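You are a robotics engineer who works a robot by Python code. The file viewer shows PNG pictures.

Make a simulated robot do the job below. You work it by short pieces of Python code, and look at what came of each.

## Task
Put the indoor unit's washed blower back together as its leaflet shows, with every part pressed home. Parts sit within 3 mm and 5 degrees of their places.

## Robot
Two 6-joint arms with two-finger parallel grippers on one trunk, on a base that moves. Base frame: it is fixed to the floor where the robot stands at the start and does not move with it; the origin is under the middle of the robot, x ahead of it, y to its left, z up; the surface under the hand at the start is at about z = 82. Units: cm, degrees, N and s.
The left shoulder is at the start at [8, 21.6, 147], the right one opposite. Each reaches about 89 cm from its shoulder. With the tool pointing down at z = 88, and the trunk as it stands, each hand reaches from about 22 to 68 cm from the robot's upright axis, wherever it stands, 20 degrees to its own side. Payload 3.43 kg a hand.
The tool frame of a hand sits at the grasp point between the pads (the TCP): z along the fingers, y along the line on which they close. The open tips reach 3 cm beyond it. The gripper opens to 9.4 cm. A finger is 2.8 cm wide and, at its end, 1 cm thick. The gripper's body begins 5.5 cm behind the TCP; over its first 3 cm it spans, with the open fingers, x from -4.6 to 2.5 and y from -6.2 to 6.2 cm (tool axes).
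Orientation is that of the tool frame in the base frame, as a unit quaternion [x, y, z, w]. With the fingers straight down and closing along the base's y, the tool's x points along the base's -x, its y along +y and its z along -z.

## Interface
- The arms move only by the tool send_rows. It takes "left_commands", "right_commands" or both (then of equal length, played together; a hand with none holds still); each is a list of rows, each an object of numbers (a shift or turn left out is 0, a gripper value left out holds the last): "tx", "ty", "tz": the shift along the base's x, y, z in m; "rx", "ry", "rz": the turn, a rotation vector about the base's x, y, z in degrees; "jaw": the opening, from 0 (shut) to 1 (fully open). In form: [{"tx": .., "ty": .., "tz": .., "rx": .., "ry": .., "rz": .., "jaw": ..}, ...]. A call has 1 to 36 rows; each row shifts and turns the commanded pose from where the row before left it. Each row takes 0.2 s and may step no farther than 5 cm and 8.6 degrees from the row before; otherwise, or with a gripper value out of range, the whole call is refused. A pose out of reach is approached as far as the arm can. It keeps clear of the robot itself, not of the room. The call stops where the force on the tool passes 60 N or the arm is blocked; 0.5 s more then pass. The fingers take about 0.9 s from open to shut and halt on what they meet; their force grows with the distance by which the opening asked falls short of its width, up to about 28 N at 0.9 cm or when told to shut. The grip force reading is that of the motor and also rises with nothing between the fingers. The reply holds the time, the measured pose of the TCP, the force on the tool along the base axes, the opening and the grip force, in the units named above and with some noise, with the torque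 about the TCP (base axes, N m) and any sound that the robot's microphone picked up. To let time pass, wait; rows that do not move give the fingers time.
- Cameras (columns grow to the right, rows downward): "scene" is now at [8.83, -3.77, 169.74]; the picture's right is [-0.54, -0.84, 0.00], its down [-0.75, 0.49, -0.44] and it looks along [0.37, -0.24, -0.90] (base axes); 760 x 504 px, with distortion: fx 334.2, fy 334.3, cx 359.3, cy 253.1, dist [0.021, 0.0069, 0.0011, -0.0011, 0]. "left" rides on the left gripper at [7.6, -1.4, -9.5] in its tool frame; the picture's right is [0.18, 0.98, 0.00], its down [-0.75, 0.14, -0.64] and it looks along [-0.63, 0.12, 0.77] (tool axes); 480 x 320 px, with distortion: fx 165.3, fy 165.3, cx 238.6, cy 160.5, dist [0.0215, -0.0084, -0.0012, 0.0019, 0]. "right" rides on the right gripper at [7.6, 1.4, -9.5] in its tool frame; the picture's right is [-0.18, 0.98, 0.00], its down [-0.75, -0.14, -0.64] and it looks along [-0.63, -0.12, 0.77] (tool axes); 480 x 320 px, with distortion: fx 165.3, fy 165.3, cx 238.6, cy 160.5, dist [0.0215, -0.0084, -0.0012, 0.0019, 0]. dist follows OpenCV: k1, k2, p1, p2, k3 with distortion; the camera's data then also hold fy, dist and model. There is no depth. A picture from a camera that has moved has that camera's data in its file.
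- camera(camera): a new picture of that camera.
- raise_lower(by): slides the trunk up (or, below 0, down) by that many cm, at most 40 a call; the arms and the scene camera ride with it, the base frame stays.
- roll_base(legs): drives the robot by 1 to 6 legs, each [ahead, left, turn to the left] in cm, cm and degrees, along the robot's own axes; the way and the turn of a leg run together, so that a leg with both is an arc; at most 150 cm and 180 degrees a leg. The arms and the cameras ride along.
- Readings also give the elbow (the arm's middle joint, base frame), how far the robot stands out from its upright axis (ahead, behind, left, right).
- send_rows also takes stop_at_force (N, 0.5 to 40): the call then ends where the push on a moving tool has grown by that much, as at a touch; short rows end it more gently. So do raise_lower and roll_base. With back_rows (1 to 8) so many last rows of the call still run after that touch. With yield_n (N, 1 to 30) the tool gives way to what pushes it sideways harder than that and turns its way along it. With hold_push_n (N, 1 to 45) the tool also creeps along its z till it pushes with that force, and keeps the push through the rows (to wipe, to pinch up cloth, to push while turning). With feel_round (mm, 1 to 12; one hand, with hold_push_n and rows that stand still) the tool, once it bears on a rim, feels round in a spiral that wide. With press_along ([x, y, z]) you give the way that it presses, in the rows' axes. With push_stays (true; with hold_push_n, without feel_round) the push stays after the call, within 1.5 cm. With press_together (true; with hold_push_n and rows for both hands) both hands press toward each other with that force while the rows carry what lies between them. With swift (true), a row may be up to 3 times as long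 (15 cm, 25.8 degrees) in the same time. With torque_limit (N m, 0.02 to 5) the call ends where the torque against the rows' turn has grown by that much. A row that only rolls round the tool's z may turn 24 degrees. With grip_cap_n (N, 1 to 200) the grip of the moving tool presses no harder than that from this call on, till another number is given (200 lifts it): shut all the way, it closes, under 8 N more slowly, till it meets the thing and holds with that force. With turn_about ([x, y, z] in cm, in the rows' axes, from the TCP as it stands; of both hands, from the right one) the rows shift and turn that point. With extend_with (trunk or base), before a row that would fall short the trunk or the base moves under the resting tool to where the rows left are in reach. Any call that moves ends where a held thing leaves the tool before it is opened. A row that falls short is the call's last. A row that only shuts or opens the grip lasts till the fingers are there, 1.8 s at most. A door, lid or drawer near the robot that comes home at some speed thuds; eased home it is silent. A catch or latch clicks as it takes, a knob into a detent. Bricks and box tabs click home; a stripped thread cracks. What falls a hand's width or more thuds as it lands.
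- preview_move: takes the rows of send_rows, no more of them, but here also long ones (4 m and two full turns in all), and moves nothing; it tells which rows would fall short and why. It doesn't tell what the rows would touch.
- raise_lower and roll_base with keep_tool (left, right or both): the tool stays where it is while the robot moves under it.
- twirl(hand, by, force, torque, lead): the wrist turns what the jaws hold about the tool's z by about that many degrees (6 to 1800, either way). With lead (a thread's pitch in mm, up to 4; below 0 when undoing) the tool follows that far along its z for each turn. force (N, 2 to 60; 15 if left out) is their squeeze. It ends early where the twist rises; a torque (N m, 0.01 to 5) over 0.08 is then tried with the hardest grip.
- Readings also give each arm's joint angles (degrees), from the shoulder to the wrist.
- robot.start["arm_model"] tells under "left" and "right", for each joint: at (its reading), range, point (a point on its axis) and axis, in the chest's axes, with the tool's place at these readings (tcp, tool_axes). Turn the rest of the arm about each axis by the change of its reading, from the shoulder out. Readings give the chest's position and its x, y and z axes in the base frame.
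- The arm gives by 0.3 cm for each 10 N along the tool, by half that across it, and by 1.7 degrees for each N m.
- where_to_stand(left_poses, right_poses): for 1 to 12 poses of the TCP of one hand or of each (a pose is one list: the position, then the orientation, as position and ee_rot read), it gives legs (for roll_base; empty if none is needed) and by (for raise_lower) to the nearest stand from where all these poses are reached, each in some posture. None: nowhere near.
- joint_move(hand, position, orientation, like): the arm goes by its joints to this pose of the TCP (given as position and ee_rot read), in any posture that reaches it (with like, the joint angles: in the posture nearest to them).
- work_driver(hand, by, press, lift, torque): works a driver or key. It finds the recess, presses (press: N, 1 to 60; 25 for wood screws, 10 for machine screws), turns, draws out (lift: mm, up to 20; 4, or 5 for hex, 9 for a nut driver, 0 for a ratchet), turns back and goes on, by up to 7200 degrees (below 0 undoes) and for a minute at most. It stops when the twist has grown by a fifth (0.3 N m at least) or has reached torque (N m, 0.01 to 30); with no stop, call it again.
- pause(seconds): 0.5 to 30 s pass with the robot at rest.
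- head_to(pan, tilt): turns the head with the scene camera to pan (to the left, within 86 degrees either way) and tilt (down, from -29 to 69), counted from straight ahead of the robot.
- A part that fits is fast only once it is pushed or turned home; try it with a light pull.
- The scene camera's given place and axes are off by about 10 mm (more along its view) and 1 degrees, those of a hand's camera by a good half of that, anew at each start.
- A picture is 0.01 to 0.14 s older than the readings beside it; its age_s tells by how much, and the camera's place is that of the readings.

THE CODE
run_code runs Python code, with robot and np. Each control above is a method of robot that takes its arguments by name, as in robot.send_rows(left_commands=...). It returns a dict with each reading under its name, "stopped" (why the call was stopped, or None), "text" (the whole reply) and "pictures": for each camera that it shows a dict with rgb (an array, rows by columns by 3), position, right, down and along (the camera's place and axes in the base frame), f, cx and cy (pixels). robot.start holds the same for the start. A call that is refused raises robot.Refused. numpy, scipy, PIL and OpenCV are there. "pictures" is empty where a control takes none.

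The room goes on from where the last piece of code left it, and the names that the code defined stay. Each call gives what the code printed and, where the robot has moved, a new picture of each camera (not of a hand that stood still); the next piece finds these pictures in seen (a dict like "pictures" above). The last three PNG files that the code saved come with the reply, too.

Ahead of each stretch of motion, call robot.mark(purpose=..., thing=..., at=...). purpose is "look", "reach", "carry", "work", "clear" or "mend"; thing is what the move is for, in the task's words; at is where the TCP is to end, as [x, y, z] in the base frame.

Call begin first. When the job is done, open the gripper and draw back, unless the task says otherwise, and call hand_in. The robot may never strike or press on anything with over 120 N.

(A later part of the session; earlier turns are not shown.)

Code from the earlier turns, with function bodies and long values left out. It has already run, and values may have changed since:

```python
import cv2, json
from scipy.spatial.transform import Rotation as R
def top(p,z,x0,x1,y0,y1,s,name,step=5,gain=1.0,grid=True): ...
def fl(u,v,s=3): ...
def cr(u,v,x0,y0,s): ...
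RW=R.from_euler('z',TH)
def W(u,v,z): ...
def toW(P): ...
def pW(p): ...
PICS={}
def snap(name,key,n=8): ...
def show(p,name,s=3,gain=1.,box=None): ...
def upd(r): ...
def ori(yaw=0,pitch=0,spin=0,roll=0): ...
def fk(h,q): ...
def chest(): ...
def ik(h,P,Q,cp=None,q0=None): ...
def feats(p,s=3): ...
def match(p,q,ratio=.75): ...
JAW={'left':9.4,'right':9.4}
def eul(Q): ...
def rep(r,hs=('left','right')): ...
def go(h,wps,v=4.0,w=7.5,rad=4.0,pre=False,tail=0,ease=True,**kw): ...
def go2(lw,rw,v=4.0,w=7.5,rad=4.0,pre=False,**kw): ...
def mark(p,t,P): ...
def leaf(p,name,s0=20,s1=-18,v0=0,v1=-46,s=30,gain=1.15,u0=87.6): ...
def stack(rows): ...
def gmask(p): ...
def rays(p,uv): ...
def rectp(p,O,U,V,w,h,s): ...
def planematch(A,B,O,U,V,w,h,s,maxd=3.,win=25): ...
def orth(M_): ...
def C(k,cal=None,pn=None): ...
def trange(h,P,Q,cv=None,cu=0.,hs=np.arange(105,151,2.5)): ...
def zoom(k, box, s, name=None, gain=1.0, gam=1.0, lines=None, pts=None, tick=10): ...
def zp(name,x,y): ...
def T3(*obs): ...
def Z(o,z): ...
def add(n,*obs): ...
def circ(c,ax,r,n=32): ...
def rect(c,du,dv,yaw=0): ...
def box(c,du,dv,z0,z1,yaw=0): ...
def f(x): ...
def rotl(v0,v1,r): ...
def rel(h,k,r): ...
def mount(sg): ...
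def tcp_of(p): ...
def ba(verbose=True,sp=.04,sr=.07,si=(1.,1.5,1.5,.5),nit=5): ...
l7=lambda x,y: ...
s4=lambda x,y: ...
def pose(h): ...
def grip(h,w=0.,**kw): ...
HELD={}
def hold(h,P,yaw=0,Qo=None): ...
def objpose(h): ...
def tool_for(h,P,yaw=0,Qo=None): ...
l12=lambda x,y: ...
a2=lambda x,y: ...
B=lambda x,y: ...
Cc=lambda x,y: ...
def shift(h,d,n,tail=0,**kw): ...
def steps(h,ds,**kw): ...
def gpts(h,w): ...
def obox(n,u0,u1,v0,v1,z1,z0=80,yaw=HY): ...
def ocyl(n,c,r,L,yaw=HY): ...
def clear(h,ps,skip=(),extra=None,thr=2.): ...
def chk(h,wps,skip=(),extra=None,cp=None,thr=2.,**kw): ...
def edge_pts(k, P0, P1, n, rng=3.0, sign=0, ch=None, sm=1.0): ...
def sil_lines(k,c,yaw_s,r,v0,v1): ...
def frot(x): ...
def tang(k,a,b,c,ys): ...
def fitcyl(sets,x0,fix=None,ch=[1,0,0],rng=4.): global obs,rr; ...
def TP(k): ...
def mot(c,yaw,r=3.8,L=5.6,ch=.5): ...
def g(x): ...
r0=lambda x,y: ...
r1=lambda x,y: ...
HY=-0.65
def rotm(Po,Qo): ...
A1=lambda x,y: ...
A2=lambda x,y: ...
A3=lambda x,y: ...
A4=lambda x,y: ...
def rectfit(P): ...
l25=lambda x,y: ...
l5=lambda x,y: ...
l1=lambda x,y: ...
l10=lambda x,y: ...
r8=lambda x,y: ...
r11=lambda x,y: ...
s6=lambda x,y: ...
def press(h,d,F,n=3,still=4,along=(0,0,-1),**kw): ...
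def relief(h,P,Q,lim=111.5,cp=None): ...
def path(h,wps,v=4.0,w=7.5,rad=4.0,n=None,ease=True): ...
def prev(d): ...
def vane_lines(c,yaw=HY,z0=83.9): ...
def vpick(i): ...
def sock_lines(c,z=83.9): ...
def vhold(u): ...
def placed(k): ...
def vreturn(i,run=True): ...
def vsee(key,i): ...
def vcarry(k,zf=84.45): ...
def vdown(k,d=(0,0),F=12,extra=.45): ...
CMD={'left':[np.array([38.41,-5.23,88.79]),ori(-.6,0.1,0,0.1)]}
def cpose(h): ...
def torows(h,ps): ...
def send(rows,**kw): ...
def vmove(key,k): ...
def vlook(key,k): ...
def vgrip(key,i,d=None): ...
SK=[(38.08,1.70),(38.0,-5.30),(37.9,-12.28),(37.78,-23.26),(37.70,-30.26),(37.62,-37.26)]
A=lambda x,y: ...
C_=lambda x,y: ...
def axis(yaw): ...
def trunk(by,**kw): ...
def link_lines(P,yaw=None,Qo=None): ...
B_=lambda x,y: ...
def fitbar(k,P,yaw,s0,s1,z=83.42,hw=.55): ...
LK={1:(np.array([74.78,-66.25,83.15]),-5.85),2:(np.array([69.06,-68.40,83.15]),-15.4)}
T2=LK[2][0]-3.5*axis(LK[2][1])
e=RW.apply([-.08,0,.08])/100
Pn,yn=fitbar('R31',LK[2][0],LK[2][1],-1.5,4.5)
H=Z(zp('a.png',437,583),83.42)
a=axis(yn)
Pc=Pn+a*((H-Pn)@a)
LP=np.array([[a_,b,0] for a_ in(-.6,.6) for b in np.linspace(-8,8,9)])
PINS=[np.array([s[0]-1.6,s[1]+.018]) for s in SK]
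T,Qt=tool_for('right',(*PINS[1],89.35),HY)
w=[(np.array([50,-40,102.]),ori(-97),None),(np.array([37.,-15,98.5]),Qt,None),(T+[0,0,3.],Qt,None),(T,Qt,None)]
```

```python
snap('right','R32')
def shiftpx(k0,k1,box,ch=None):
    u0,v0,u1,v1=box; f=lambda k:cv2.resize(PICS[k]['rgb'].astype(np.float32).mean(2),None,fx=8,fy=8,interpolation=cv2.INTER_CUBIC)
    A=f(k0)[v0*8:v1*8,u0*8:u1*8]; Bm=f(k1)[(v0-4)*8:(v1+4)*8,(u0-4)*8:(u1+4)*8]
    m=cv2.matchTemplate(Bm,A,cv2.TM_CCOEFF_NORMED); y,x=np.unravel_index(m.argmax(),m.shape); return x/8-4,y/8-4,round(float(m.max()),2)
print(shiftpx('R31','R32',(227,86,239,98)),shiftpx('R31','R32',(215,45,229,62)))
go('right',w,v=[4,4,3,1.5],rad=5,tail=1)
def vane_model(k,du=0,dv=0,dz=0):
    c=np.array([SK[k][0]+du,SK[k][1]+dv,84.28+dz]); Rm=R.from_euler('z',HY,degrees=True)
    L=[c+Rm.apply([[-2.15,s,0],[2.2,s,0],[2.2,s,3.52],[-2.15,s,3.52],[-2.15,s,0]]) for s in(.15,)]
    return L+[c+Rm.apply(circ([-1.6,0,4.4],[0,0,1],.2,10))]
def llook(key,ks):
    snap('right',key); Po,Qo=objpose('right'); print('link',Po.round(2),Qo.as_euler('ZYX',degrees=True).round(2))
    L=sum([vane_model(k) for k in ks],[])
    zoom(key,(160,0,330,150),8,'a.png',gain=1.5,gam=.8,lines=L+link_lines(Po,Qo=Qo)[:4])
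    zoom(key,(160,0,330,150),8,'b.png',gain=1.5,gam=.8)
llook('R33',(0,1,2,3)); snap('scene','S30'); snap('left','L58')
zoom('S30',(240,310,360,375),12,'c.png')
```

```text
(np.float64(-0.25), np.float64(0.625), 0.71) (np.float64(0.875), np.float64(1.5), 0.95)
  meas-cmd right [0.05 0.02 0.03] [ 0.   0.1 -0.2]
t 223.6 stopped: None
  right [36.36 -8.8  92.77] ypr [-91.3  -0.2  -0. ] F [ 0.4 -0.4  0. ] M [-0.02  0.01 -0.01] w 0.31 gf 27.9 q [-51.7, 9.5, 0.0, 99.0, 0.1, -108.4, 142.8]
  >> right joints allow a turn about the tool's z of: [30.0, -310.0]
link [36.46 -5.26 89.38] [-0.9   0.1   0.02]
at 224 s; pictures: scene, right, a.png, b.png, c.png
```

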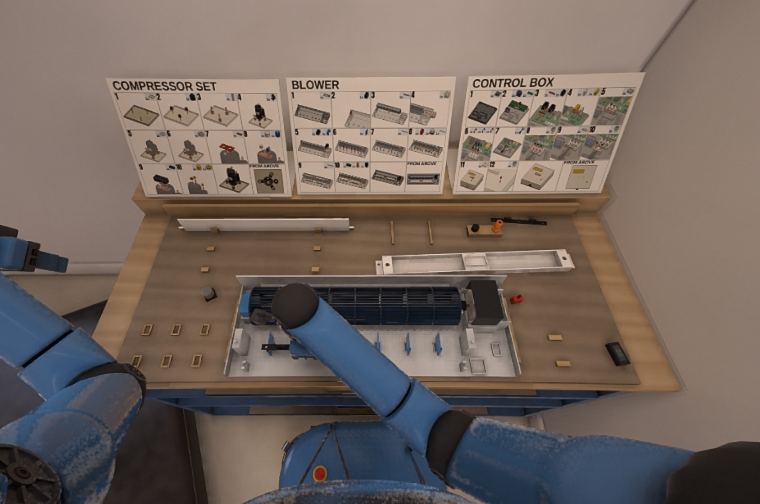

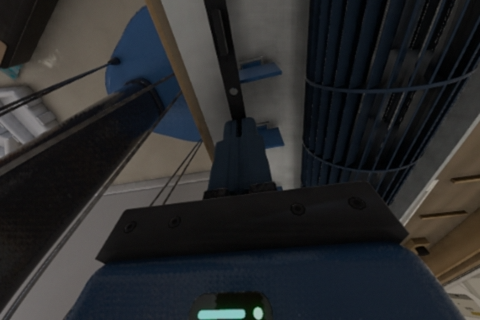

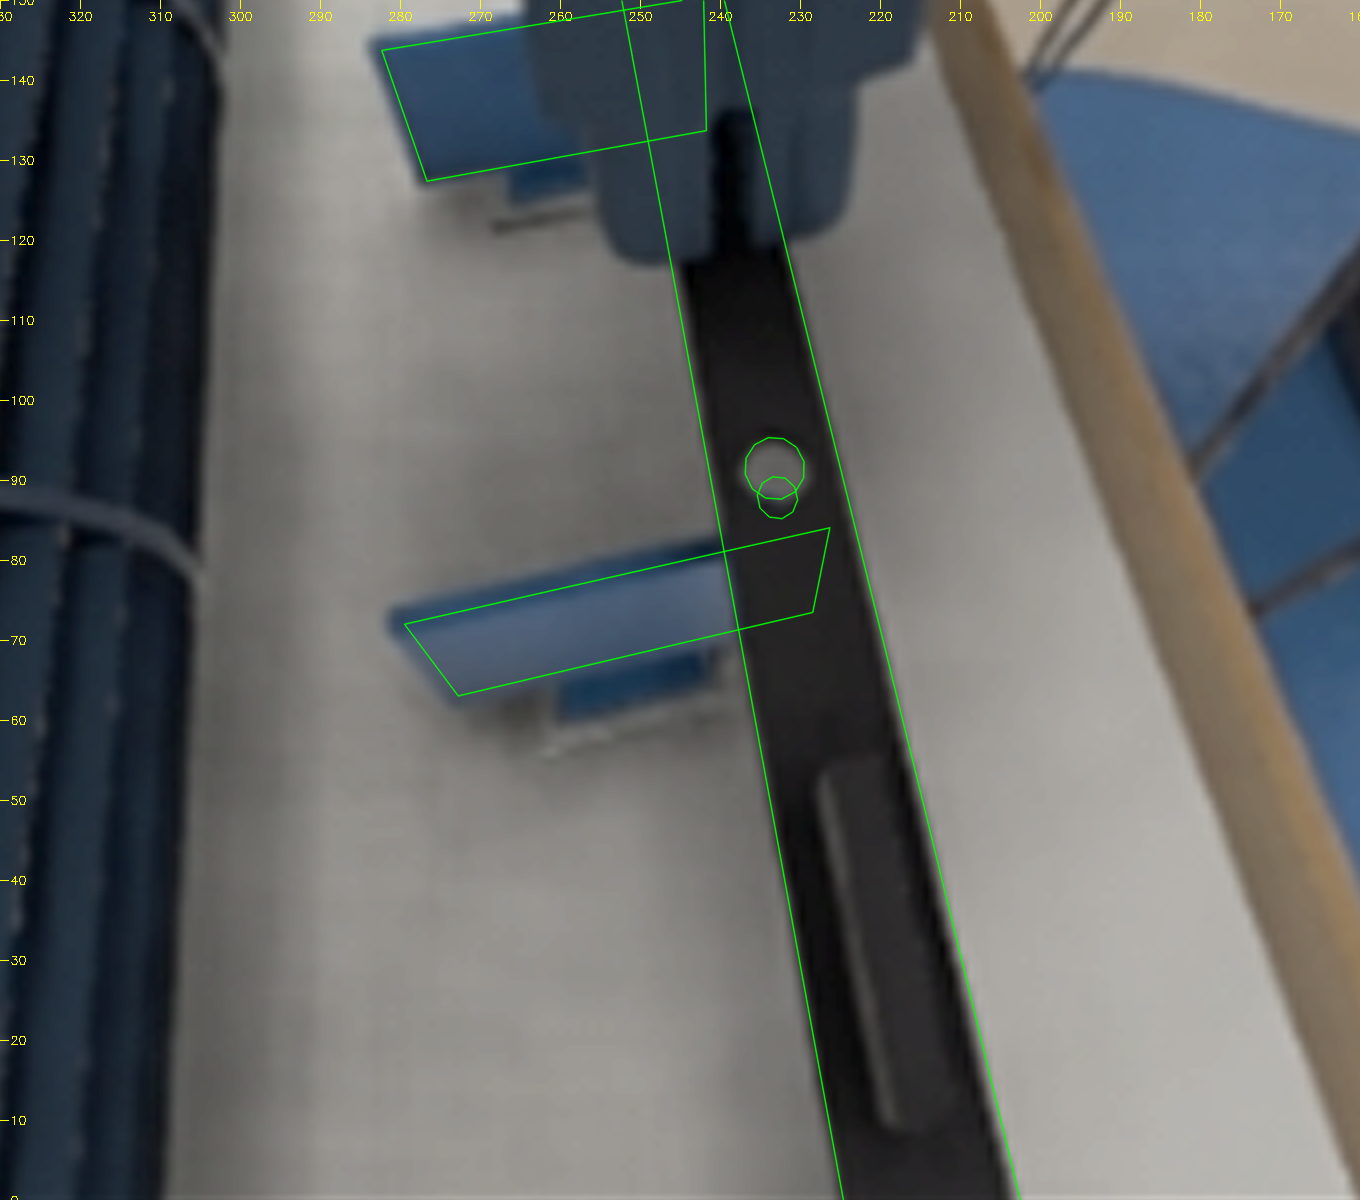

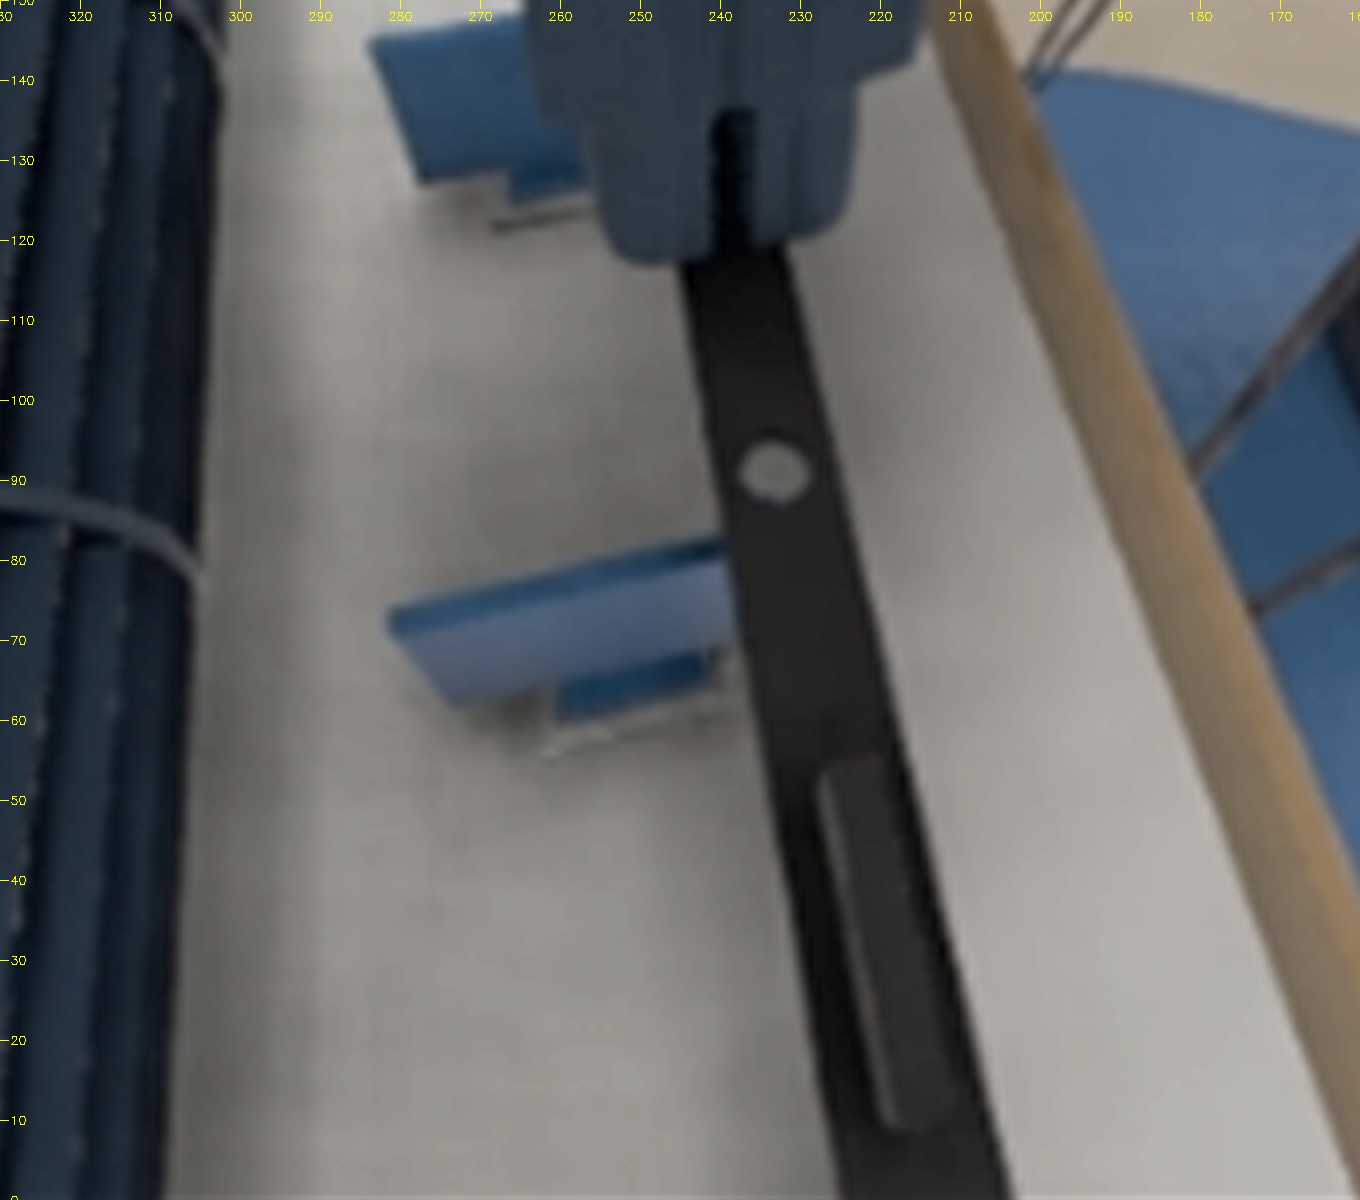

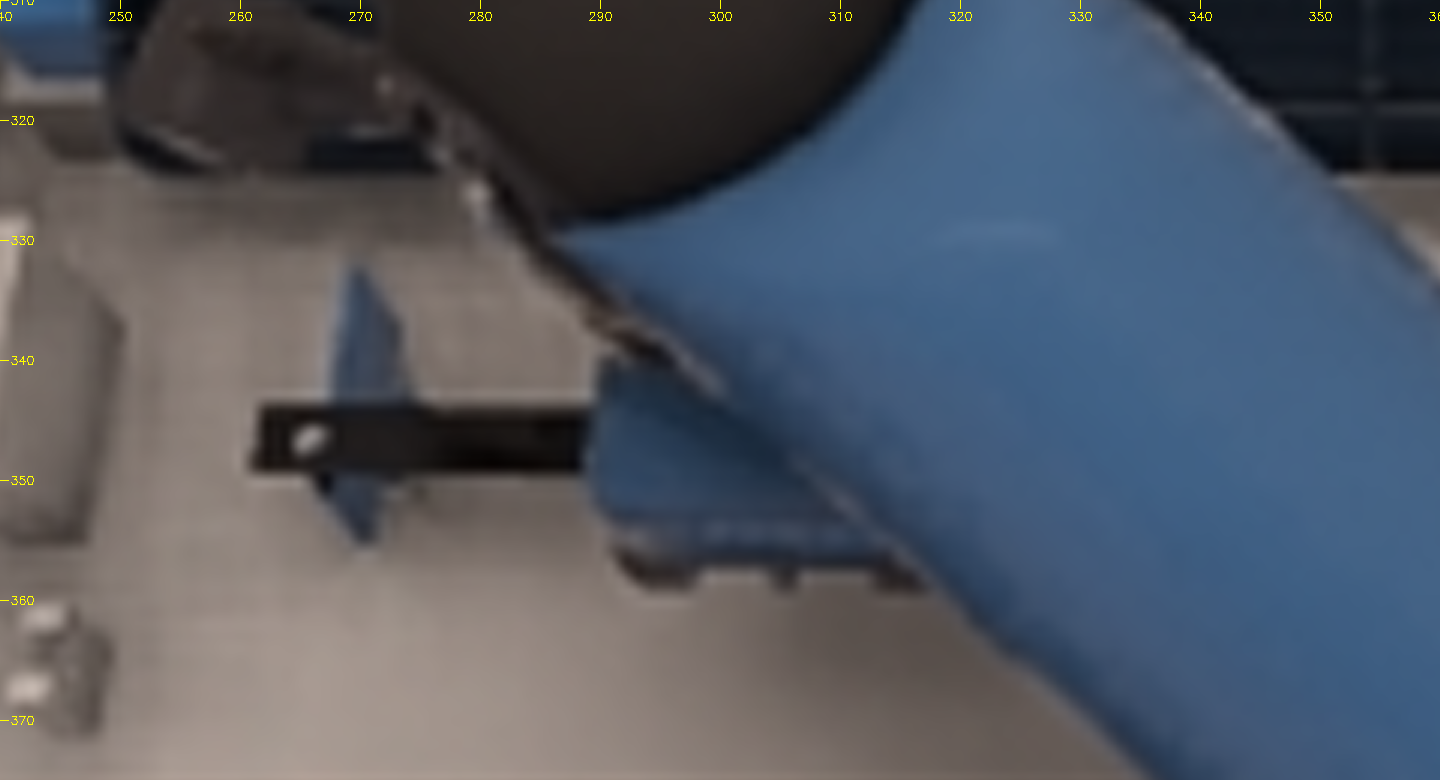

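```python
B_=lambda x,y:zp('b.png',x,y);C_=lambda x,y:zp('c.png',x,y)
print('v1 far top',Z(B_(388,615),87.8),'far bottom',Z(B_(452,708),84.28),'foot',Z(B_(557,722),84.0),Z(B_(712,690),84.0))
print('v2 far top',Z(B_(369,41),87.8),'far bottom',Z(B_(418,186),84.28),'foot',Z(B_(508,203),84.0))
Po,Qo=objpose('right'); Pn,yn=fitbar('R33',Po,-.9,-1.5,4.5,z=Po[2]+.3); print(Pn,Z(B_(775,470),Po[2]+.2))
print('scene: hole',Z(C_(311,438),89.55),'bar end',Z(C_(260,405),89.68),Z(C_(250,472),89.45),'bar at finger',Z(C_(590,408),89.68),Z(C_(585,472),89.45),'v0 far top',Z(C_(357,266),87.8),'near bottom',Z(C_(368,547),84.28))
# housing front edge and rotor edge for the yaw, in the hand picture
E=edge_pts('R33',(31.0,0,83.5),(30.8,-22,83.5),40,rng=5); X=np.array([Z(e[:3],83.5) for e in E]); p=np.polyfit(X[:,1],X[:,0],1); print('front edge',len(X),p,-np.degrees(p[0]),np.std(np.polyval(p,X[:,1])-X[:,0]))
# vane model from the left hand's best side view
zoom('L55',(355,110,450,190),12,'a.png',gain=1.1,lines=vane_model(3))
```

```text
v1 far top [40.35 -5.29 87.8 ] far bottom [40.28 -5.06 84.28] foot [39.1 -4.7 84. ] [37.23 -4.62 84.  ]
v2 far top [ 40.25 -12.34  87.8 ] far bottom [ 40.23 -12.09  84.28] foot [ 38.95 -11.67  84.  ]
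1 40 [0.01  0.588]
-1 40 [ 0.009 -0.599]
width 1.19 offset -0.01 yaw -1.45
[36.45731661 -5.25659989 89.38120177] [36.45 -5.26 89.58]
scene: hole [36.52  1.67 89.55] bar end [37.11  2.66 89.68] [35.94  2.73 89.45] bar at finger [36.97 -3.44 89.68] [35.86 -3.42 89.45] v0 far top [40.33  1.75 87.8 ] near bottom [35.9   1.76 84.28]
front edge 27 [ 0.02140657 31.16009765] -1.2265058314707185 0.5876510792961247
at 224 s; pictures: a.png
```

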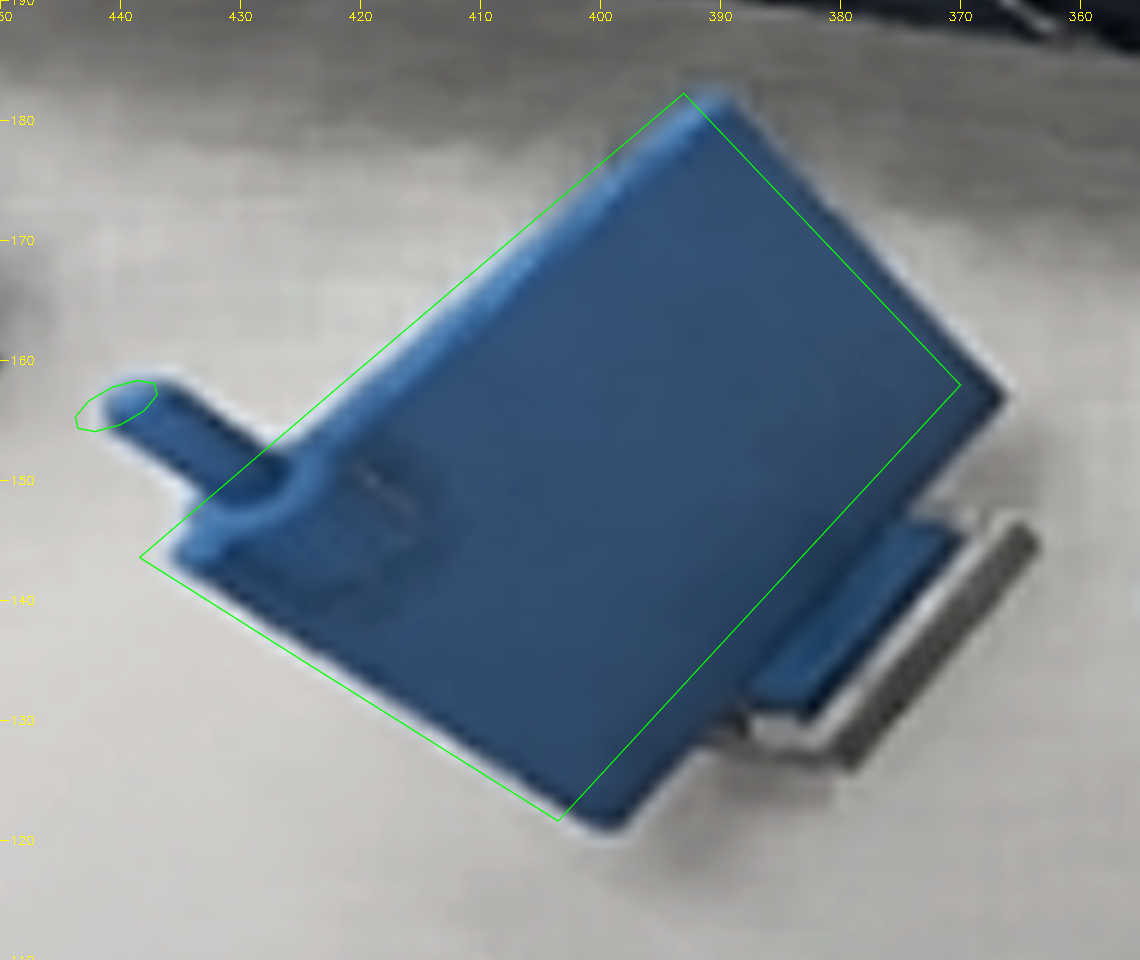

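```python
def rowW(d,rv=(0,0,0),jaw=None):
    e=RW.apply(np.array(d,float))/100; q=RW.apply(np.array(rv,float))
    row=dict(tx=float(e[0]),ty=float(e[1]),tz=float(e[2]),rx=float(q[0]),ry=float(q[1]),rz=float(q[2]))
    if jaw is not None: row['jaw']=jaw/9.4
    return row
mark('work','link bar',(36.45,-8.78,91.2))
r=send({'right':[rowW((.11,.03,-.15),(0,0,.5))]+[rowW((0,0,-.22))]*8},stop_at_force=4)
llook('R34',(0,1,2,3)); snap('scene','S31'); zoom('S31',(240,320,320,375),16,'c.png')
```

```text
meas-cmd right [-0.03  0.05  0.  ] [-0.1  0.1 -0.3]
t 225.8 stopped: stopped in row 9 (right hand): the force on the tool changed by as much as was asked; the commanded pose now lies on the row's line, as far along as the tool got
  right [36.39 -8.75 91.29] ypr [-90.9  -0.   -0.1] F [-0.1 -0.3  0.6] M [-0.09  0.03  0.  ] w 0.31 gf 28.1 q [-51.6, 9.3, 0.0, 96.7, 0.1, -106.0, 142.3]
  >> right joints allow a turn about the tool's z of: [30.0, -310.0]
  >> stopped in row 9 (right hand): the force on the tool changed by as much as was asked; the commanded pose now lies on the row's line, as far along as the tool got
link [36.46 -5.21 87.89] [-0.5   0.15 -0.13]
at 226 s; pictures: scene, right, a.png, b.png, c.png
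```

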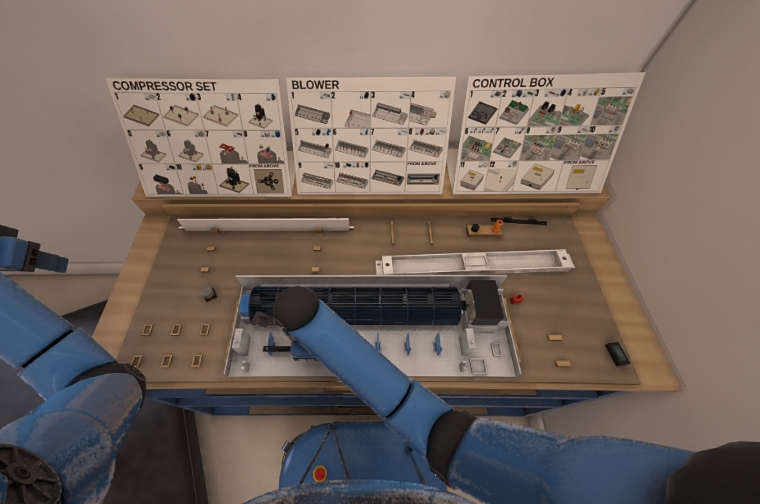

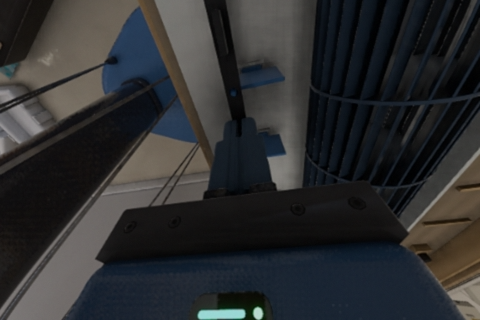

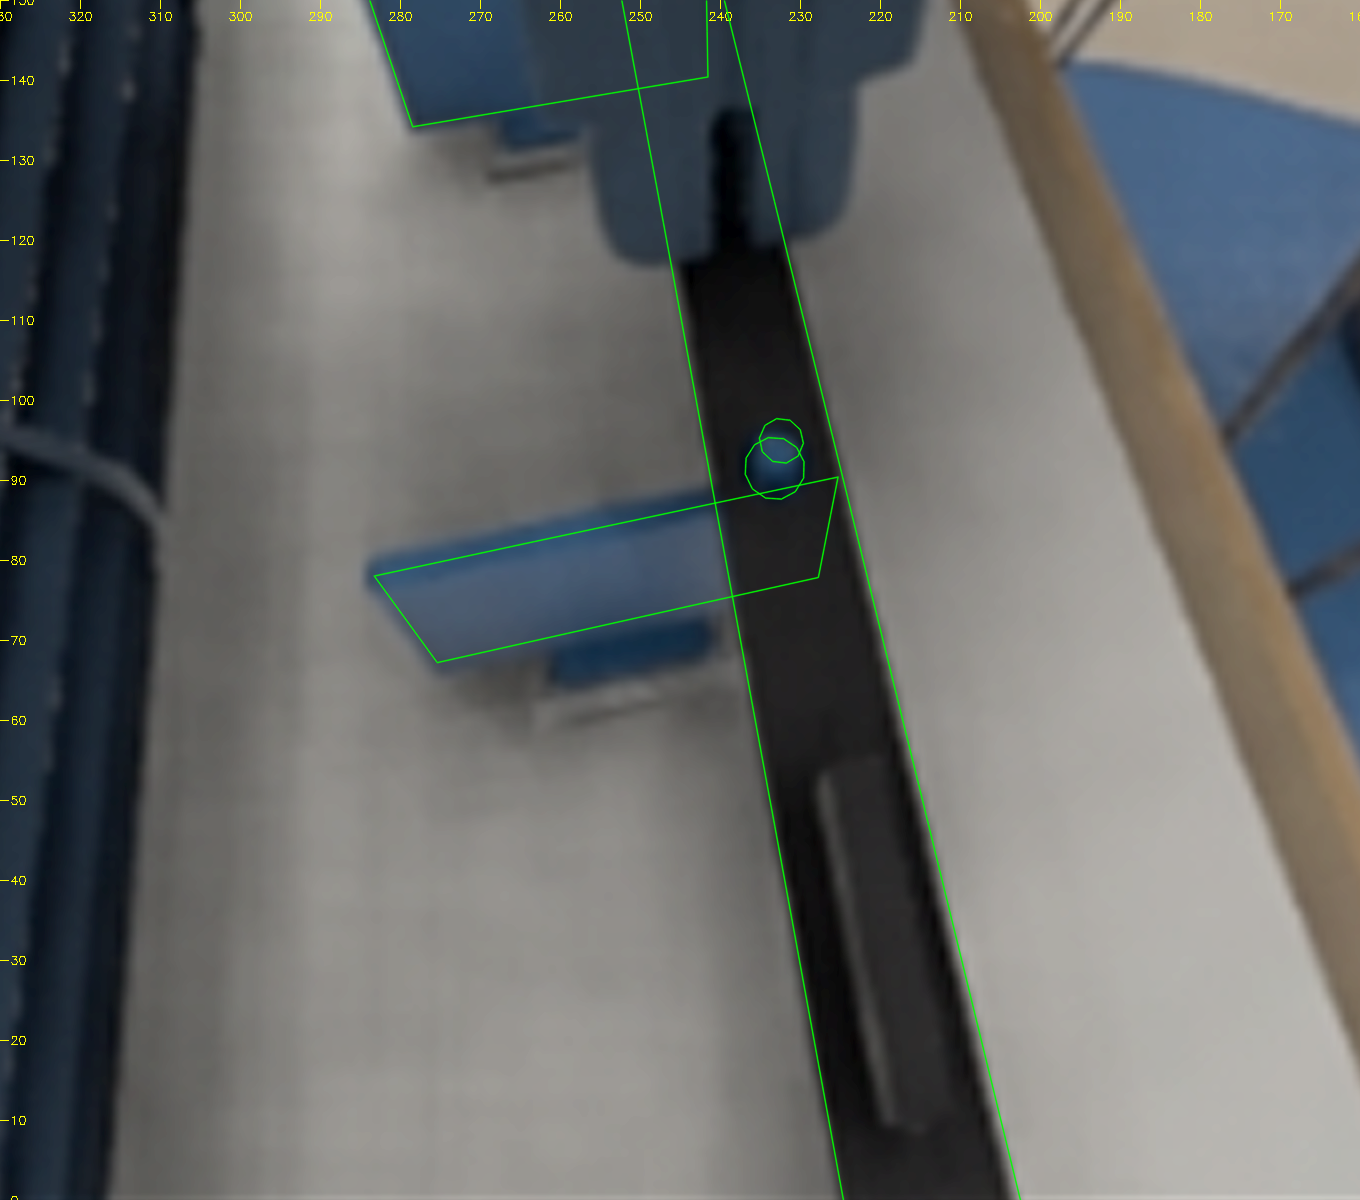

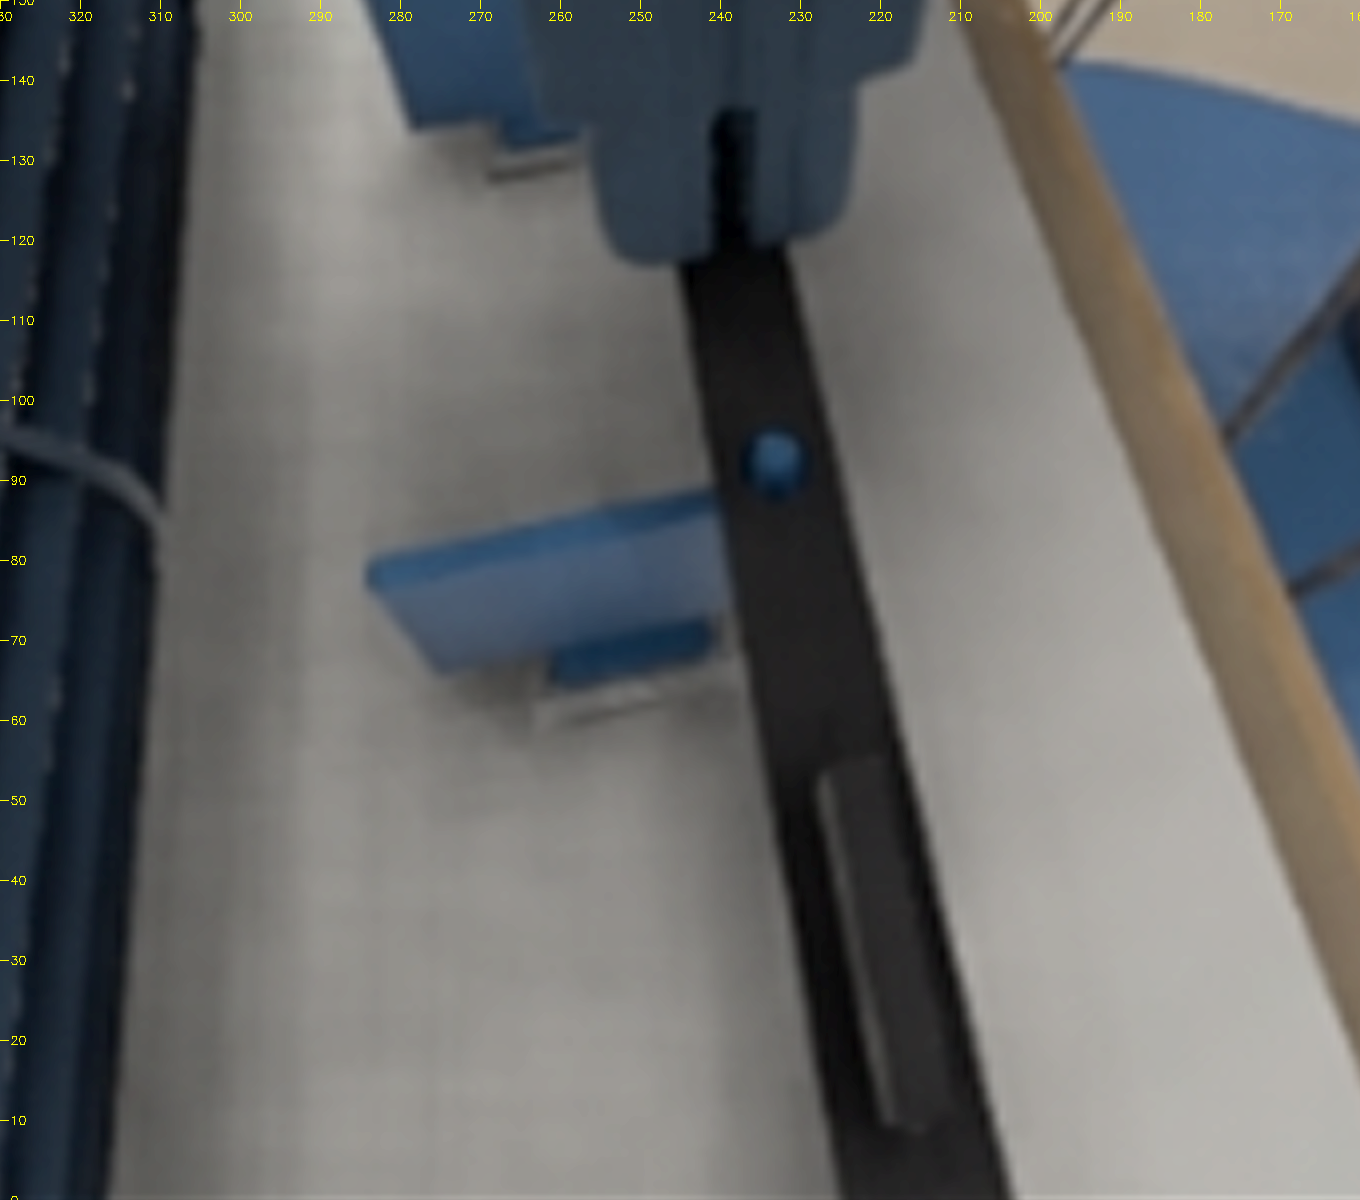

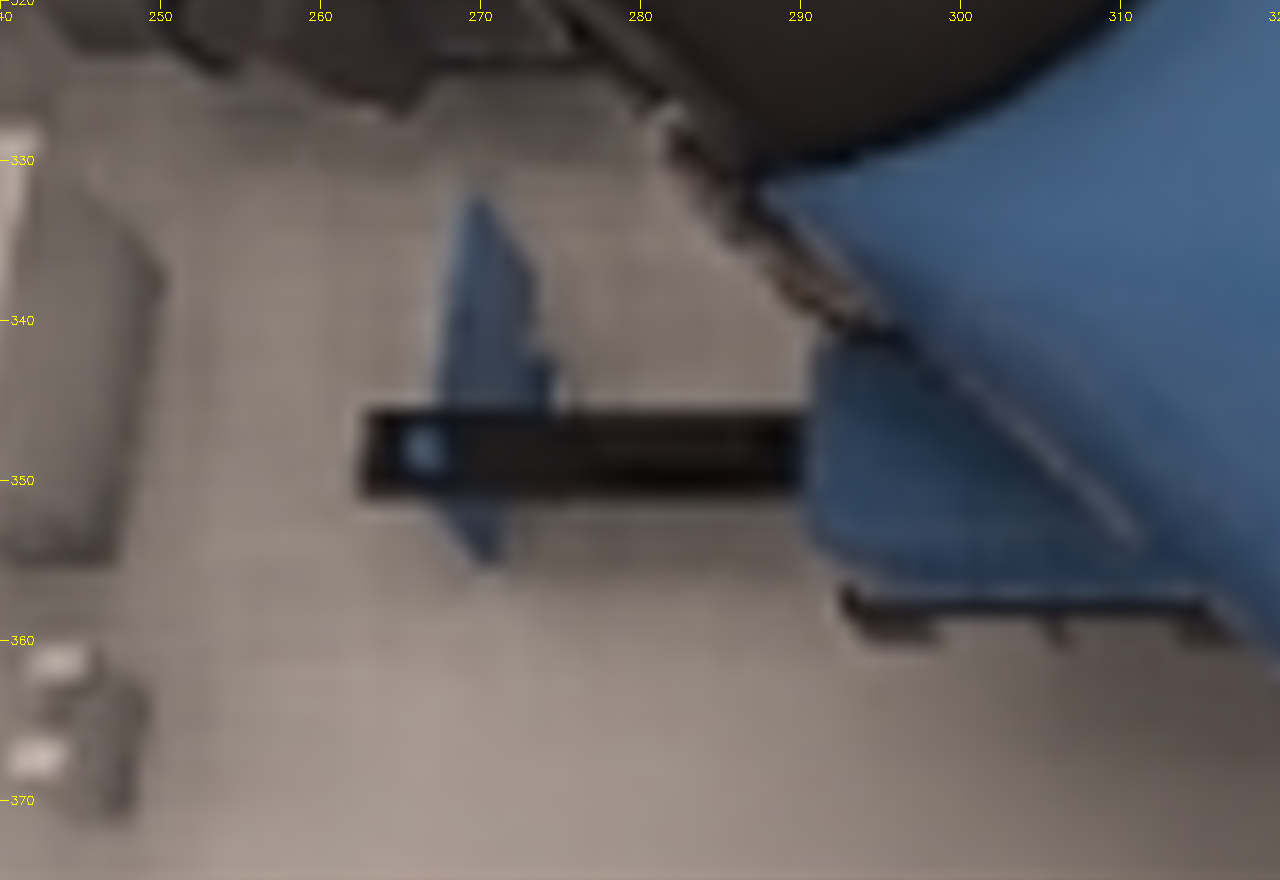

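```python
r=send({'right':[rowW((0,0,-.2))]*4},stop_at_force=13)
print(objpose('right')[0].round(2))
```

```text
meas-cmd right [0.11 0.22 0.  ] [ 0.   0.1 -0.2]
t 227.3 stopped: stopped in row 4 (right hand): the force on the tool changed by as much as was asked; the commanded pose now lies on the row's line, as far along as the tool got
  right [36.53 -8.58 91.29] ypr [-90.7  -0.2  -0.1] F [0.4 0.4 0.6] M [-0.06 -0.02  0.04] w 0.31 gf 27.9 q [-51.6, 9.5, 0.0, 96.4, 0.1, -105.9, 142.3]
  >> right joints allow a turn about the tool's z of: [30.0, -310.0]
  >> stopped in row 4 (right hand): the force on the tool changed by as much as was asked; the commanded pose now lies on the row's line, as far along as the tool got
[36.59 -5.03 87.9 ]
at 227 s; pictures: scene
```

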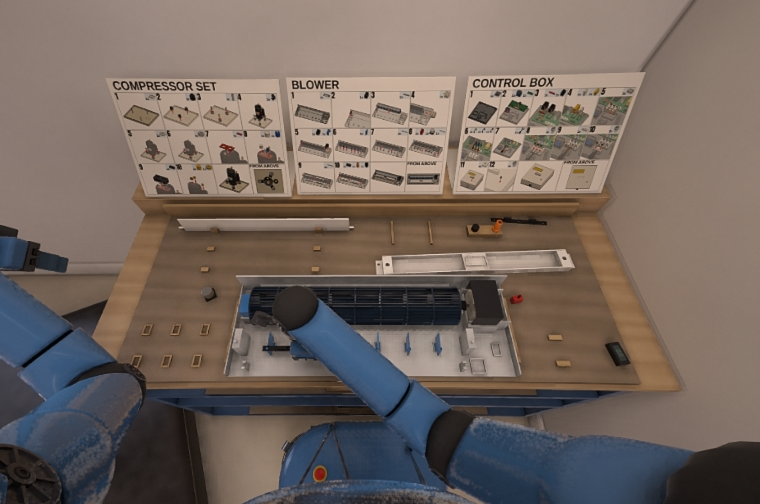

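```python
r=press('right',(0,0,-.5),24,n=2,still=4)
llook('R35',(0,1,2,3))
```

```text
(cmd reset)
  meas-cmd right [0. 0. 0.] [0. 0. 0.]
t 228.7 stopped: None
  right [36.37 -8.65 91.3 ] ypr [-90.8  -0.1   0.4] F [-0.3 -2.7 23.2] M [-0.19 -0.01  0.03] w 0.31 gf 27.9 q [-51.7, 9.6, 0.0, 96.3, -0.2, -105.6, 142.3]
  >> right joints allow a turn about the tool's z of: [30.0, -310.0]
obj [36.47 -5.11 87.91] [-0.5 -0.3  0. ]
link [36.47 -5.11 87.91] [-0.46 -0.28  0.01]
at 229 s; pictures: scene, a.png, b.png
```

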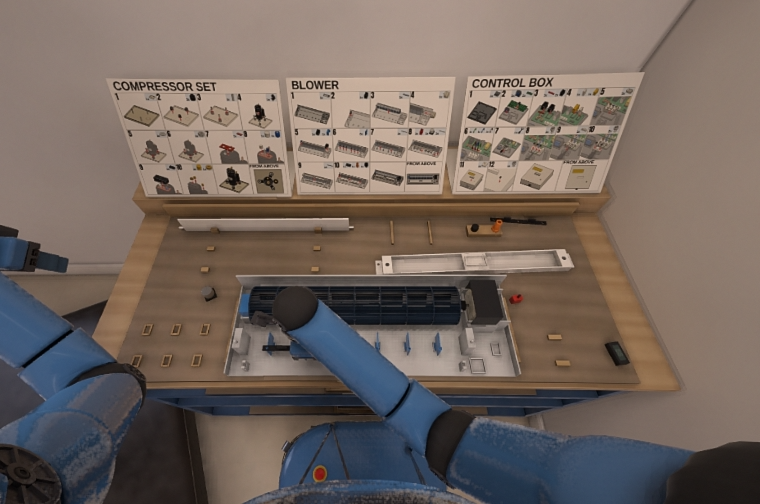

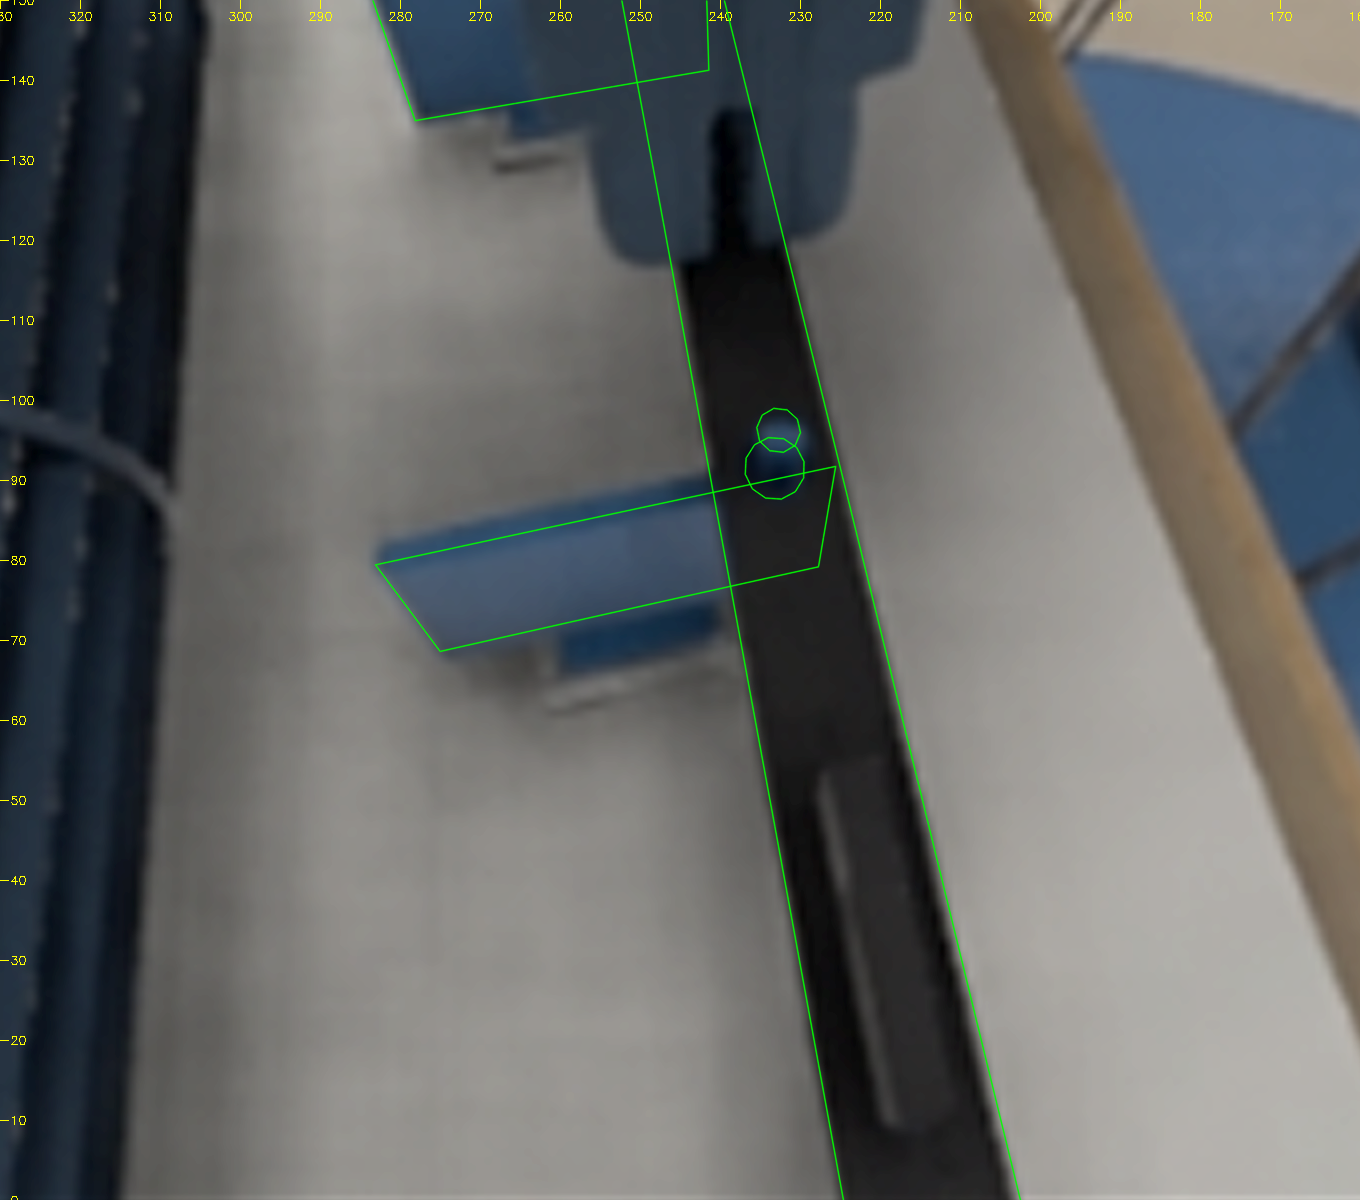

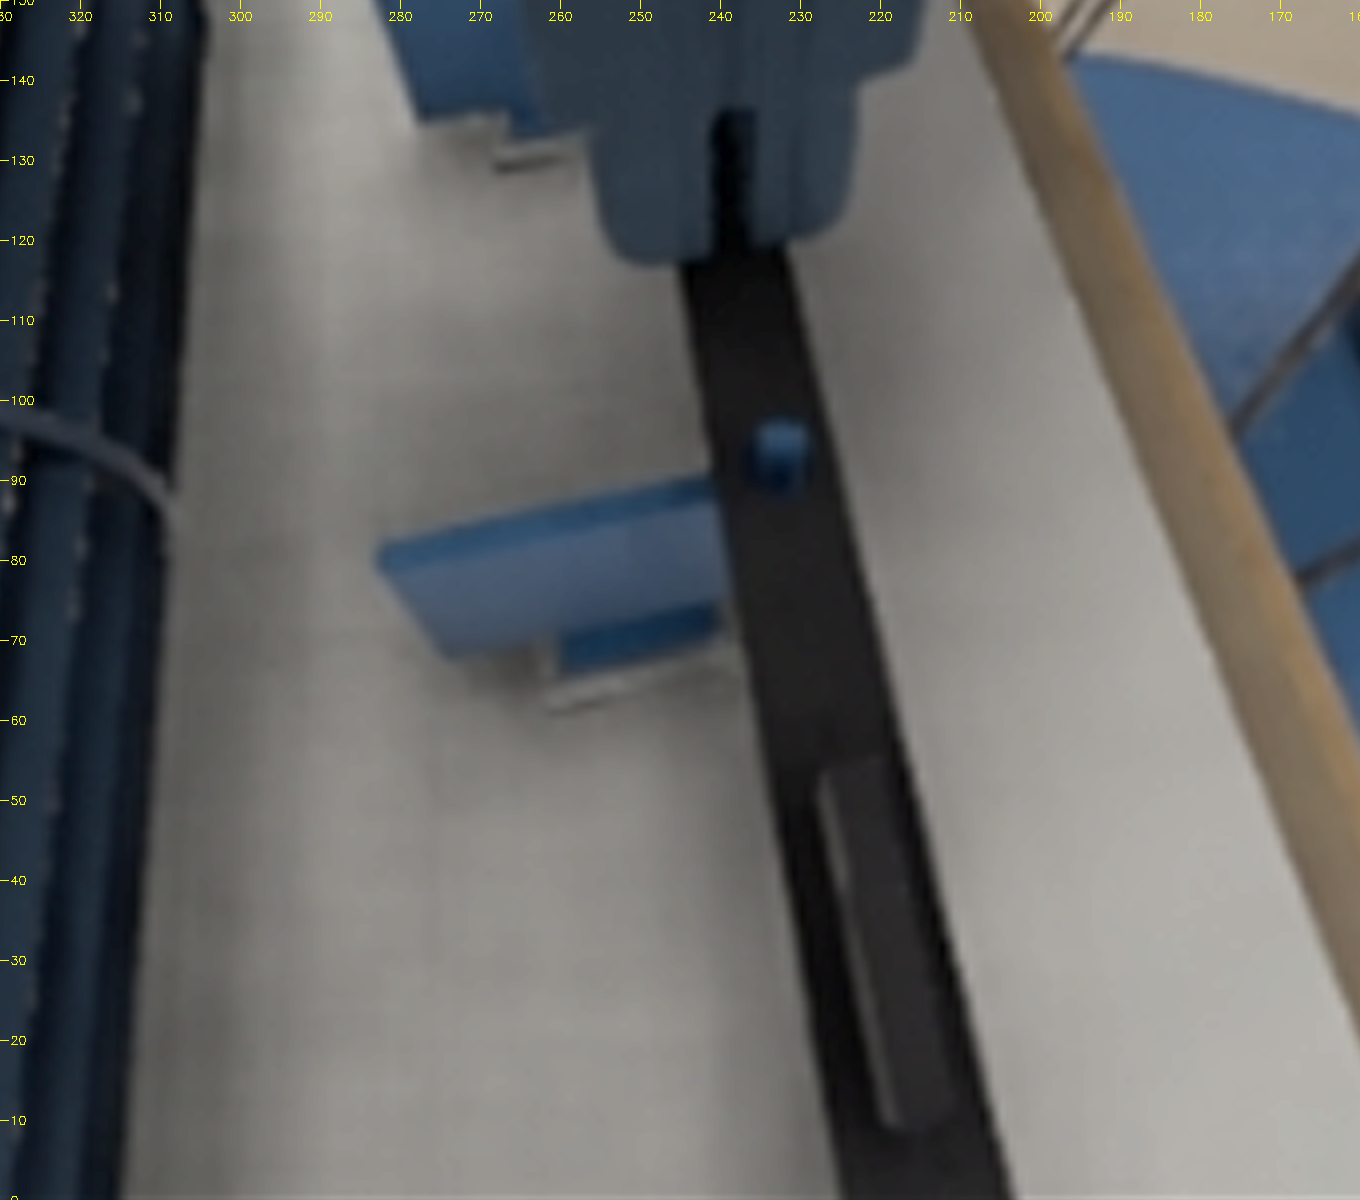

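```python
obox('link2',35.8,37.1,-13.3,2.8,89.2,87.8)
T1=LK[1][0]-3.5*axis(LK[1][1]); T1[2]=86.62
P0,Q0=pose('right'); DV=-19.8
w=[(P0+[0,0,6],Q0,2.2),(np.array([42,-16,101.5]),ori(-92),2.2),(np.array([T1[0],T1[1]-DV,105.3]),ori(-95.85),2.2)]
JAW['right']=2.2
chk('right',w,v=4.2,rad=4,thr=3); go('right',w,v=4.2,pre=True)
mark('clear','link bar',P0+[0,0,6])
send({'right':[{'jaw':2.2/9.4}]+torows('right',path('right',w,4.2))})
snap('scene','S32'); zoom('S32',(235,315,355,375),12,'a.png',gain=1.2)
```

```text
right 16 rows; short: [] end q [  7.9  56.9   0.   40.5  -0.  -97.5  87.7] clear {'p1': (1.66, 0, 'finger'), 'p2': (1.9, 0, 'finger'), 'link2': (0.42, 0, 'finger')}
16 every row is in reach
  (cmd reset)
  meas-cmd right [0. 0. 0.] [0. 0. 0.]
t 232.9 stopped: None
  right [ 74.6  -49.99 104.32] ypr [-95.4  -0.1  -0.5] F [-0.2 -0.4  0.9] M [0.02 0.01 0.  ] w 2.2 gf 0.0 q [7.9, 57.7, 0.0, 37.8, 0.0, -96.1, 87.2]
  >> right joints allow a turn about the tool's z of: [80.0, -260.0]
  >> heard: pop, pop, pop
at 233 s; pictures: scene, right, a.png
```

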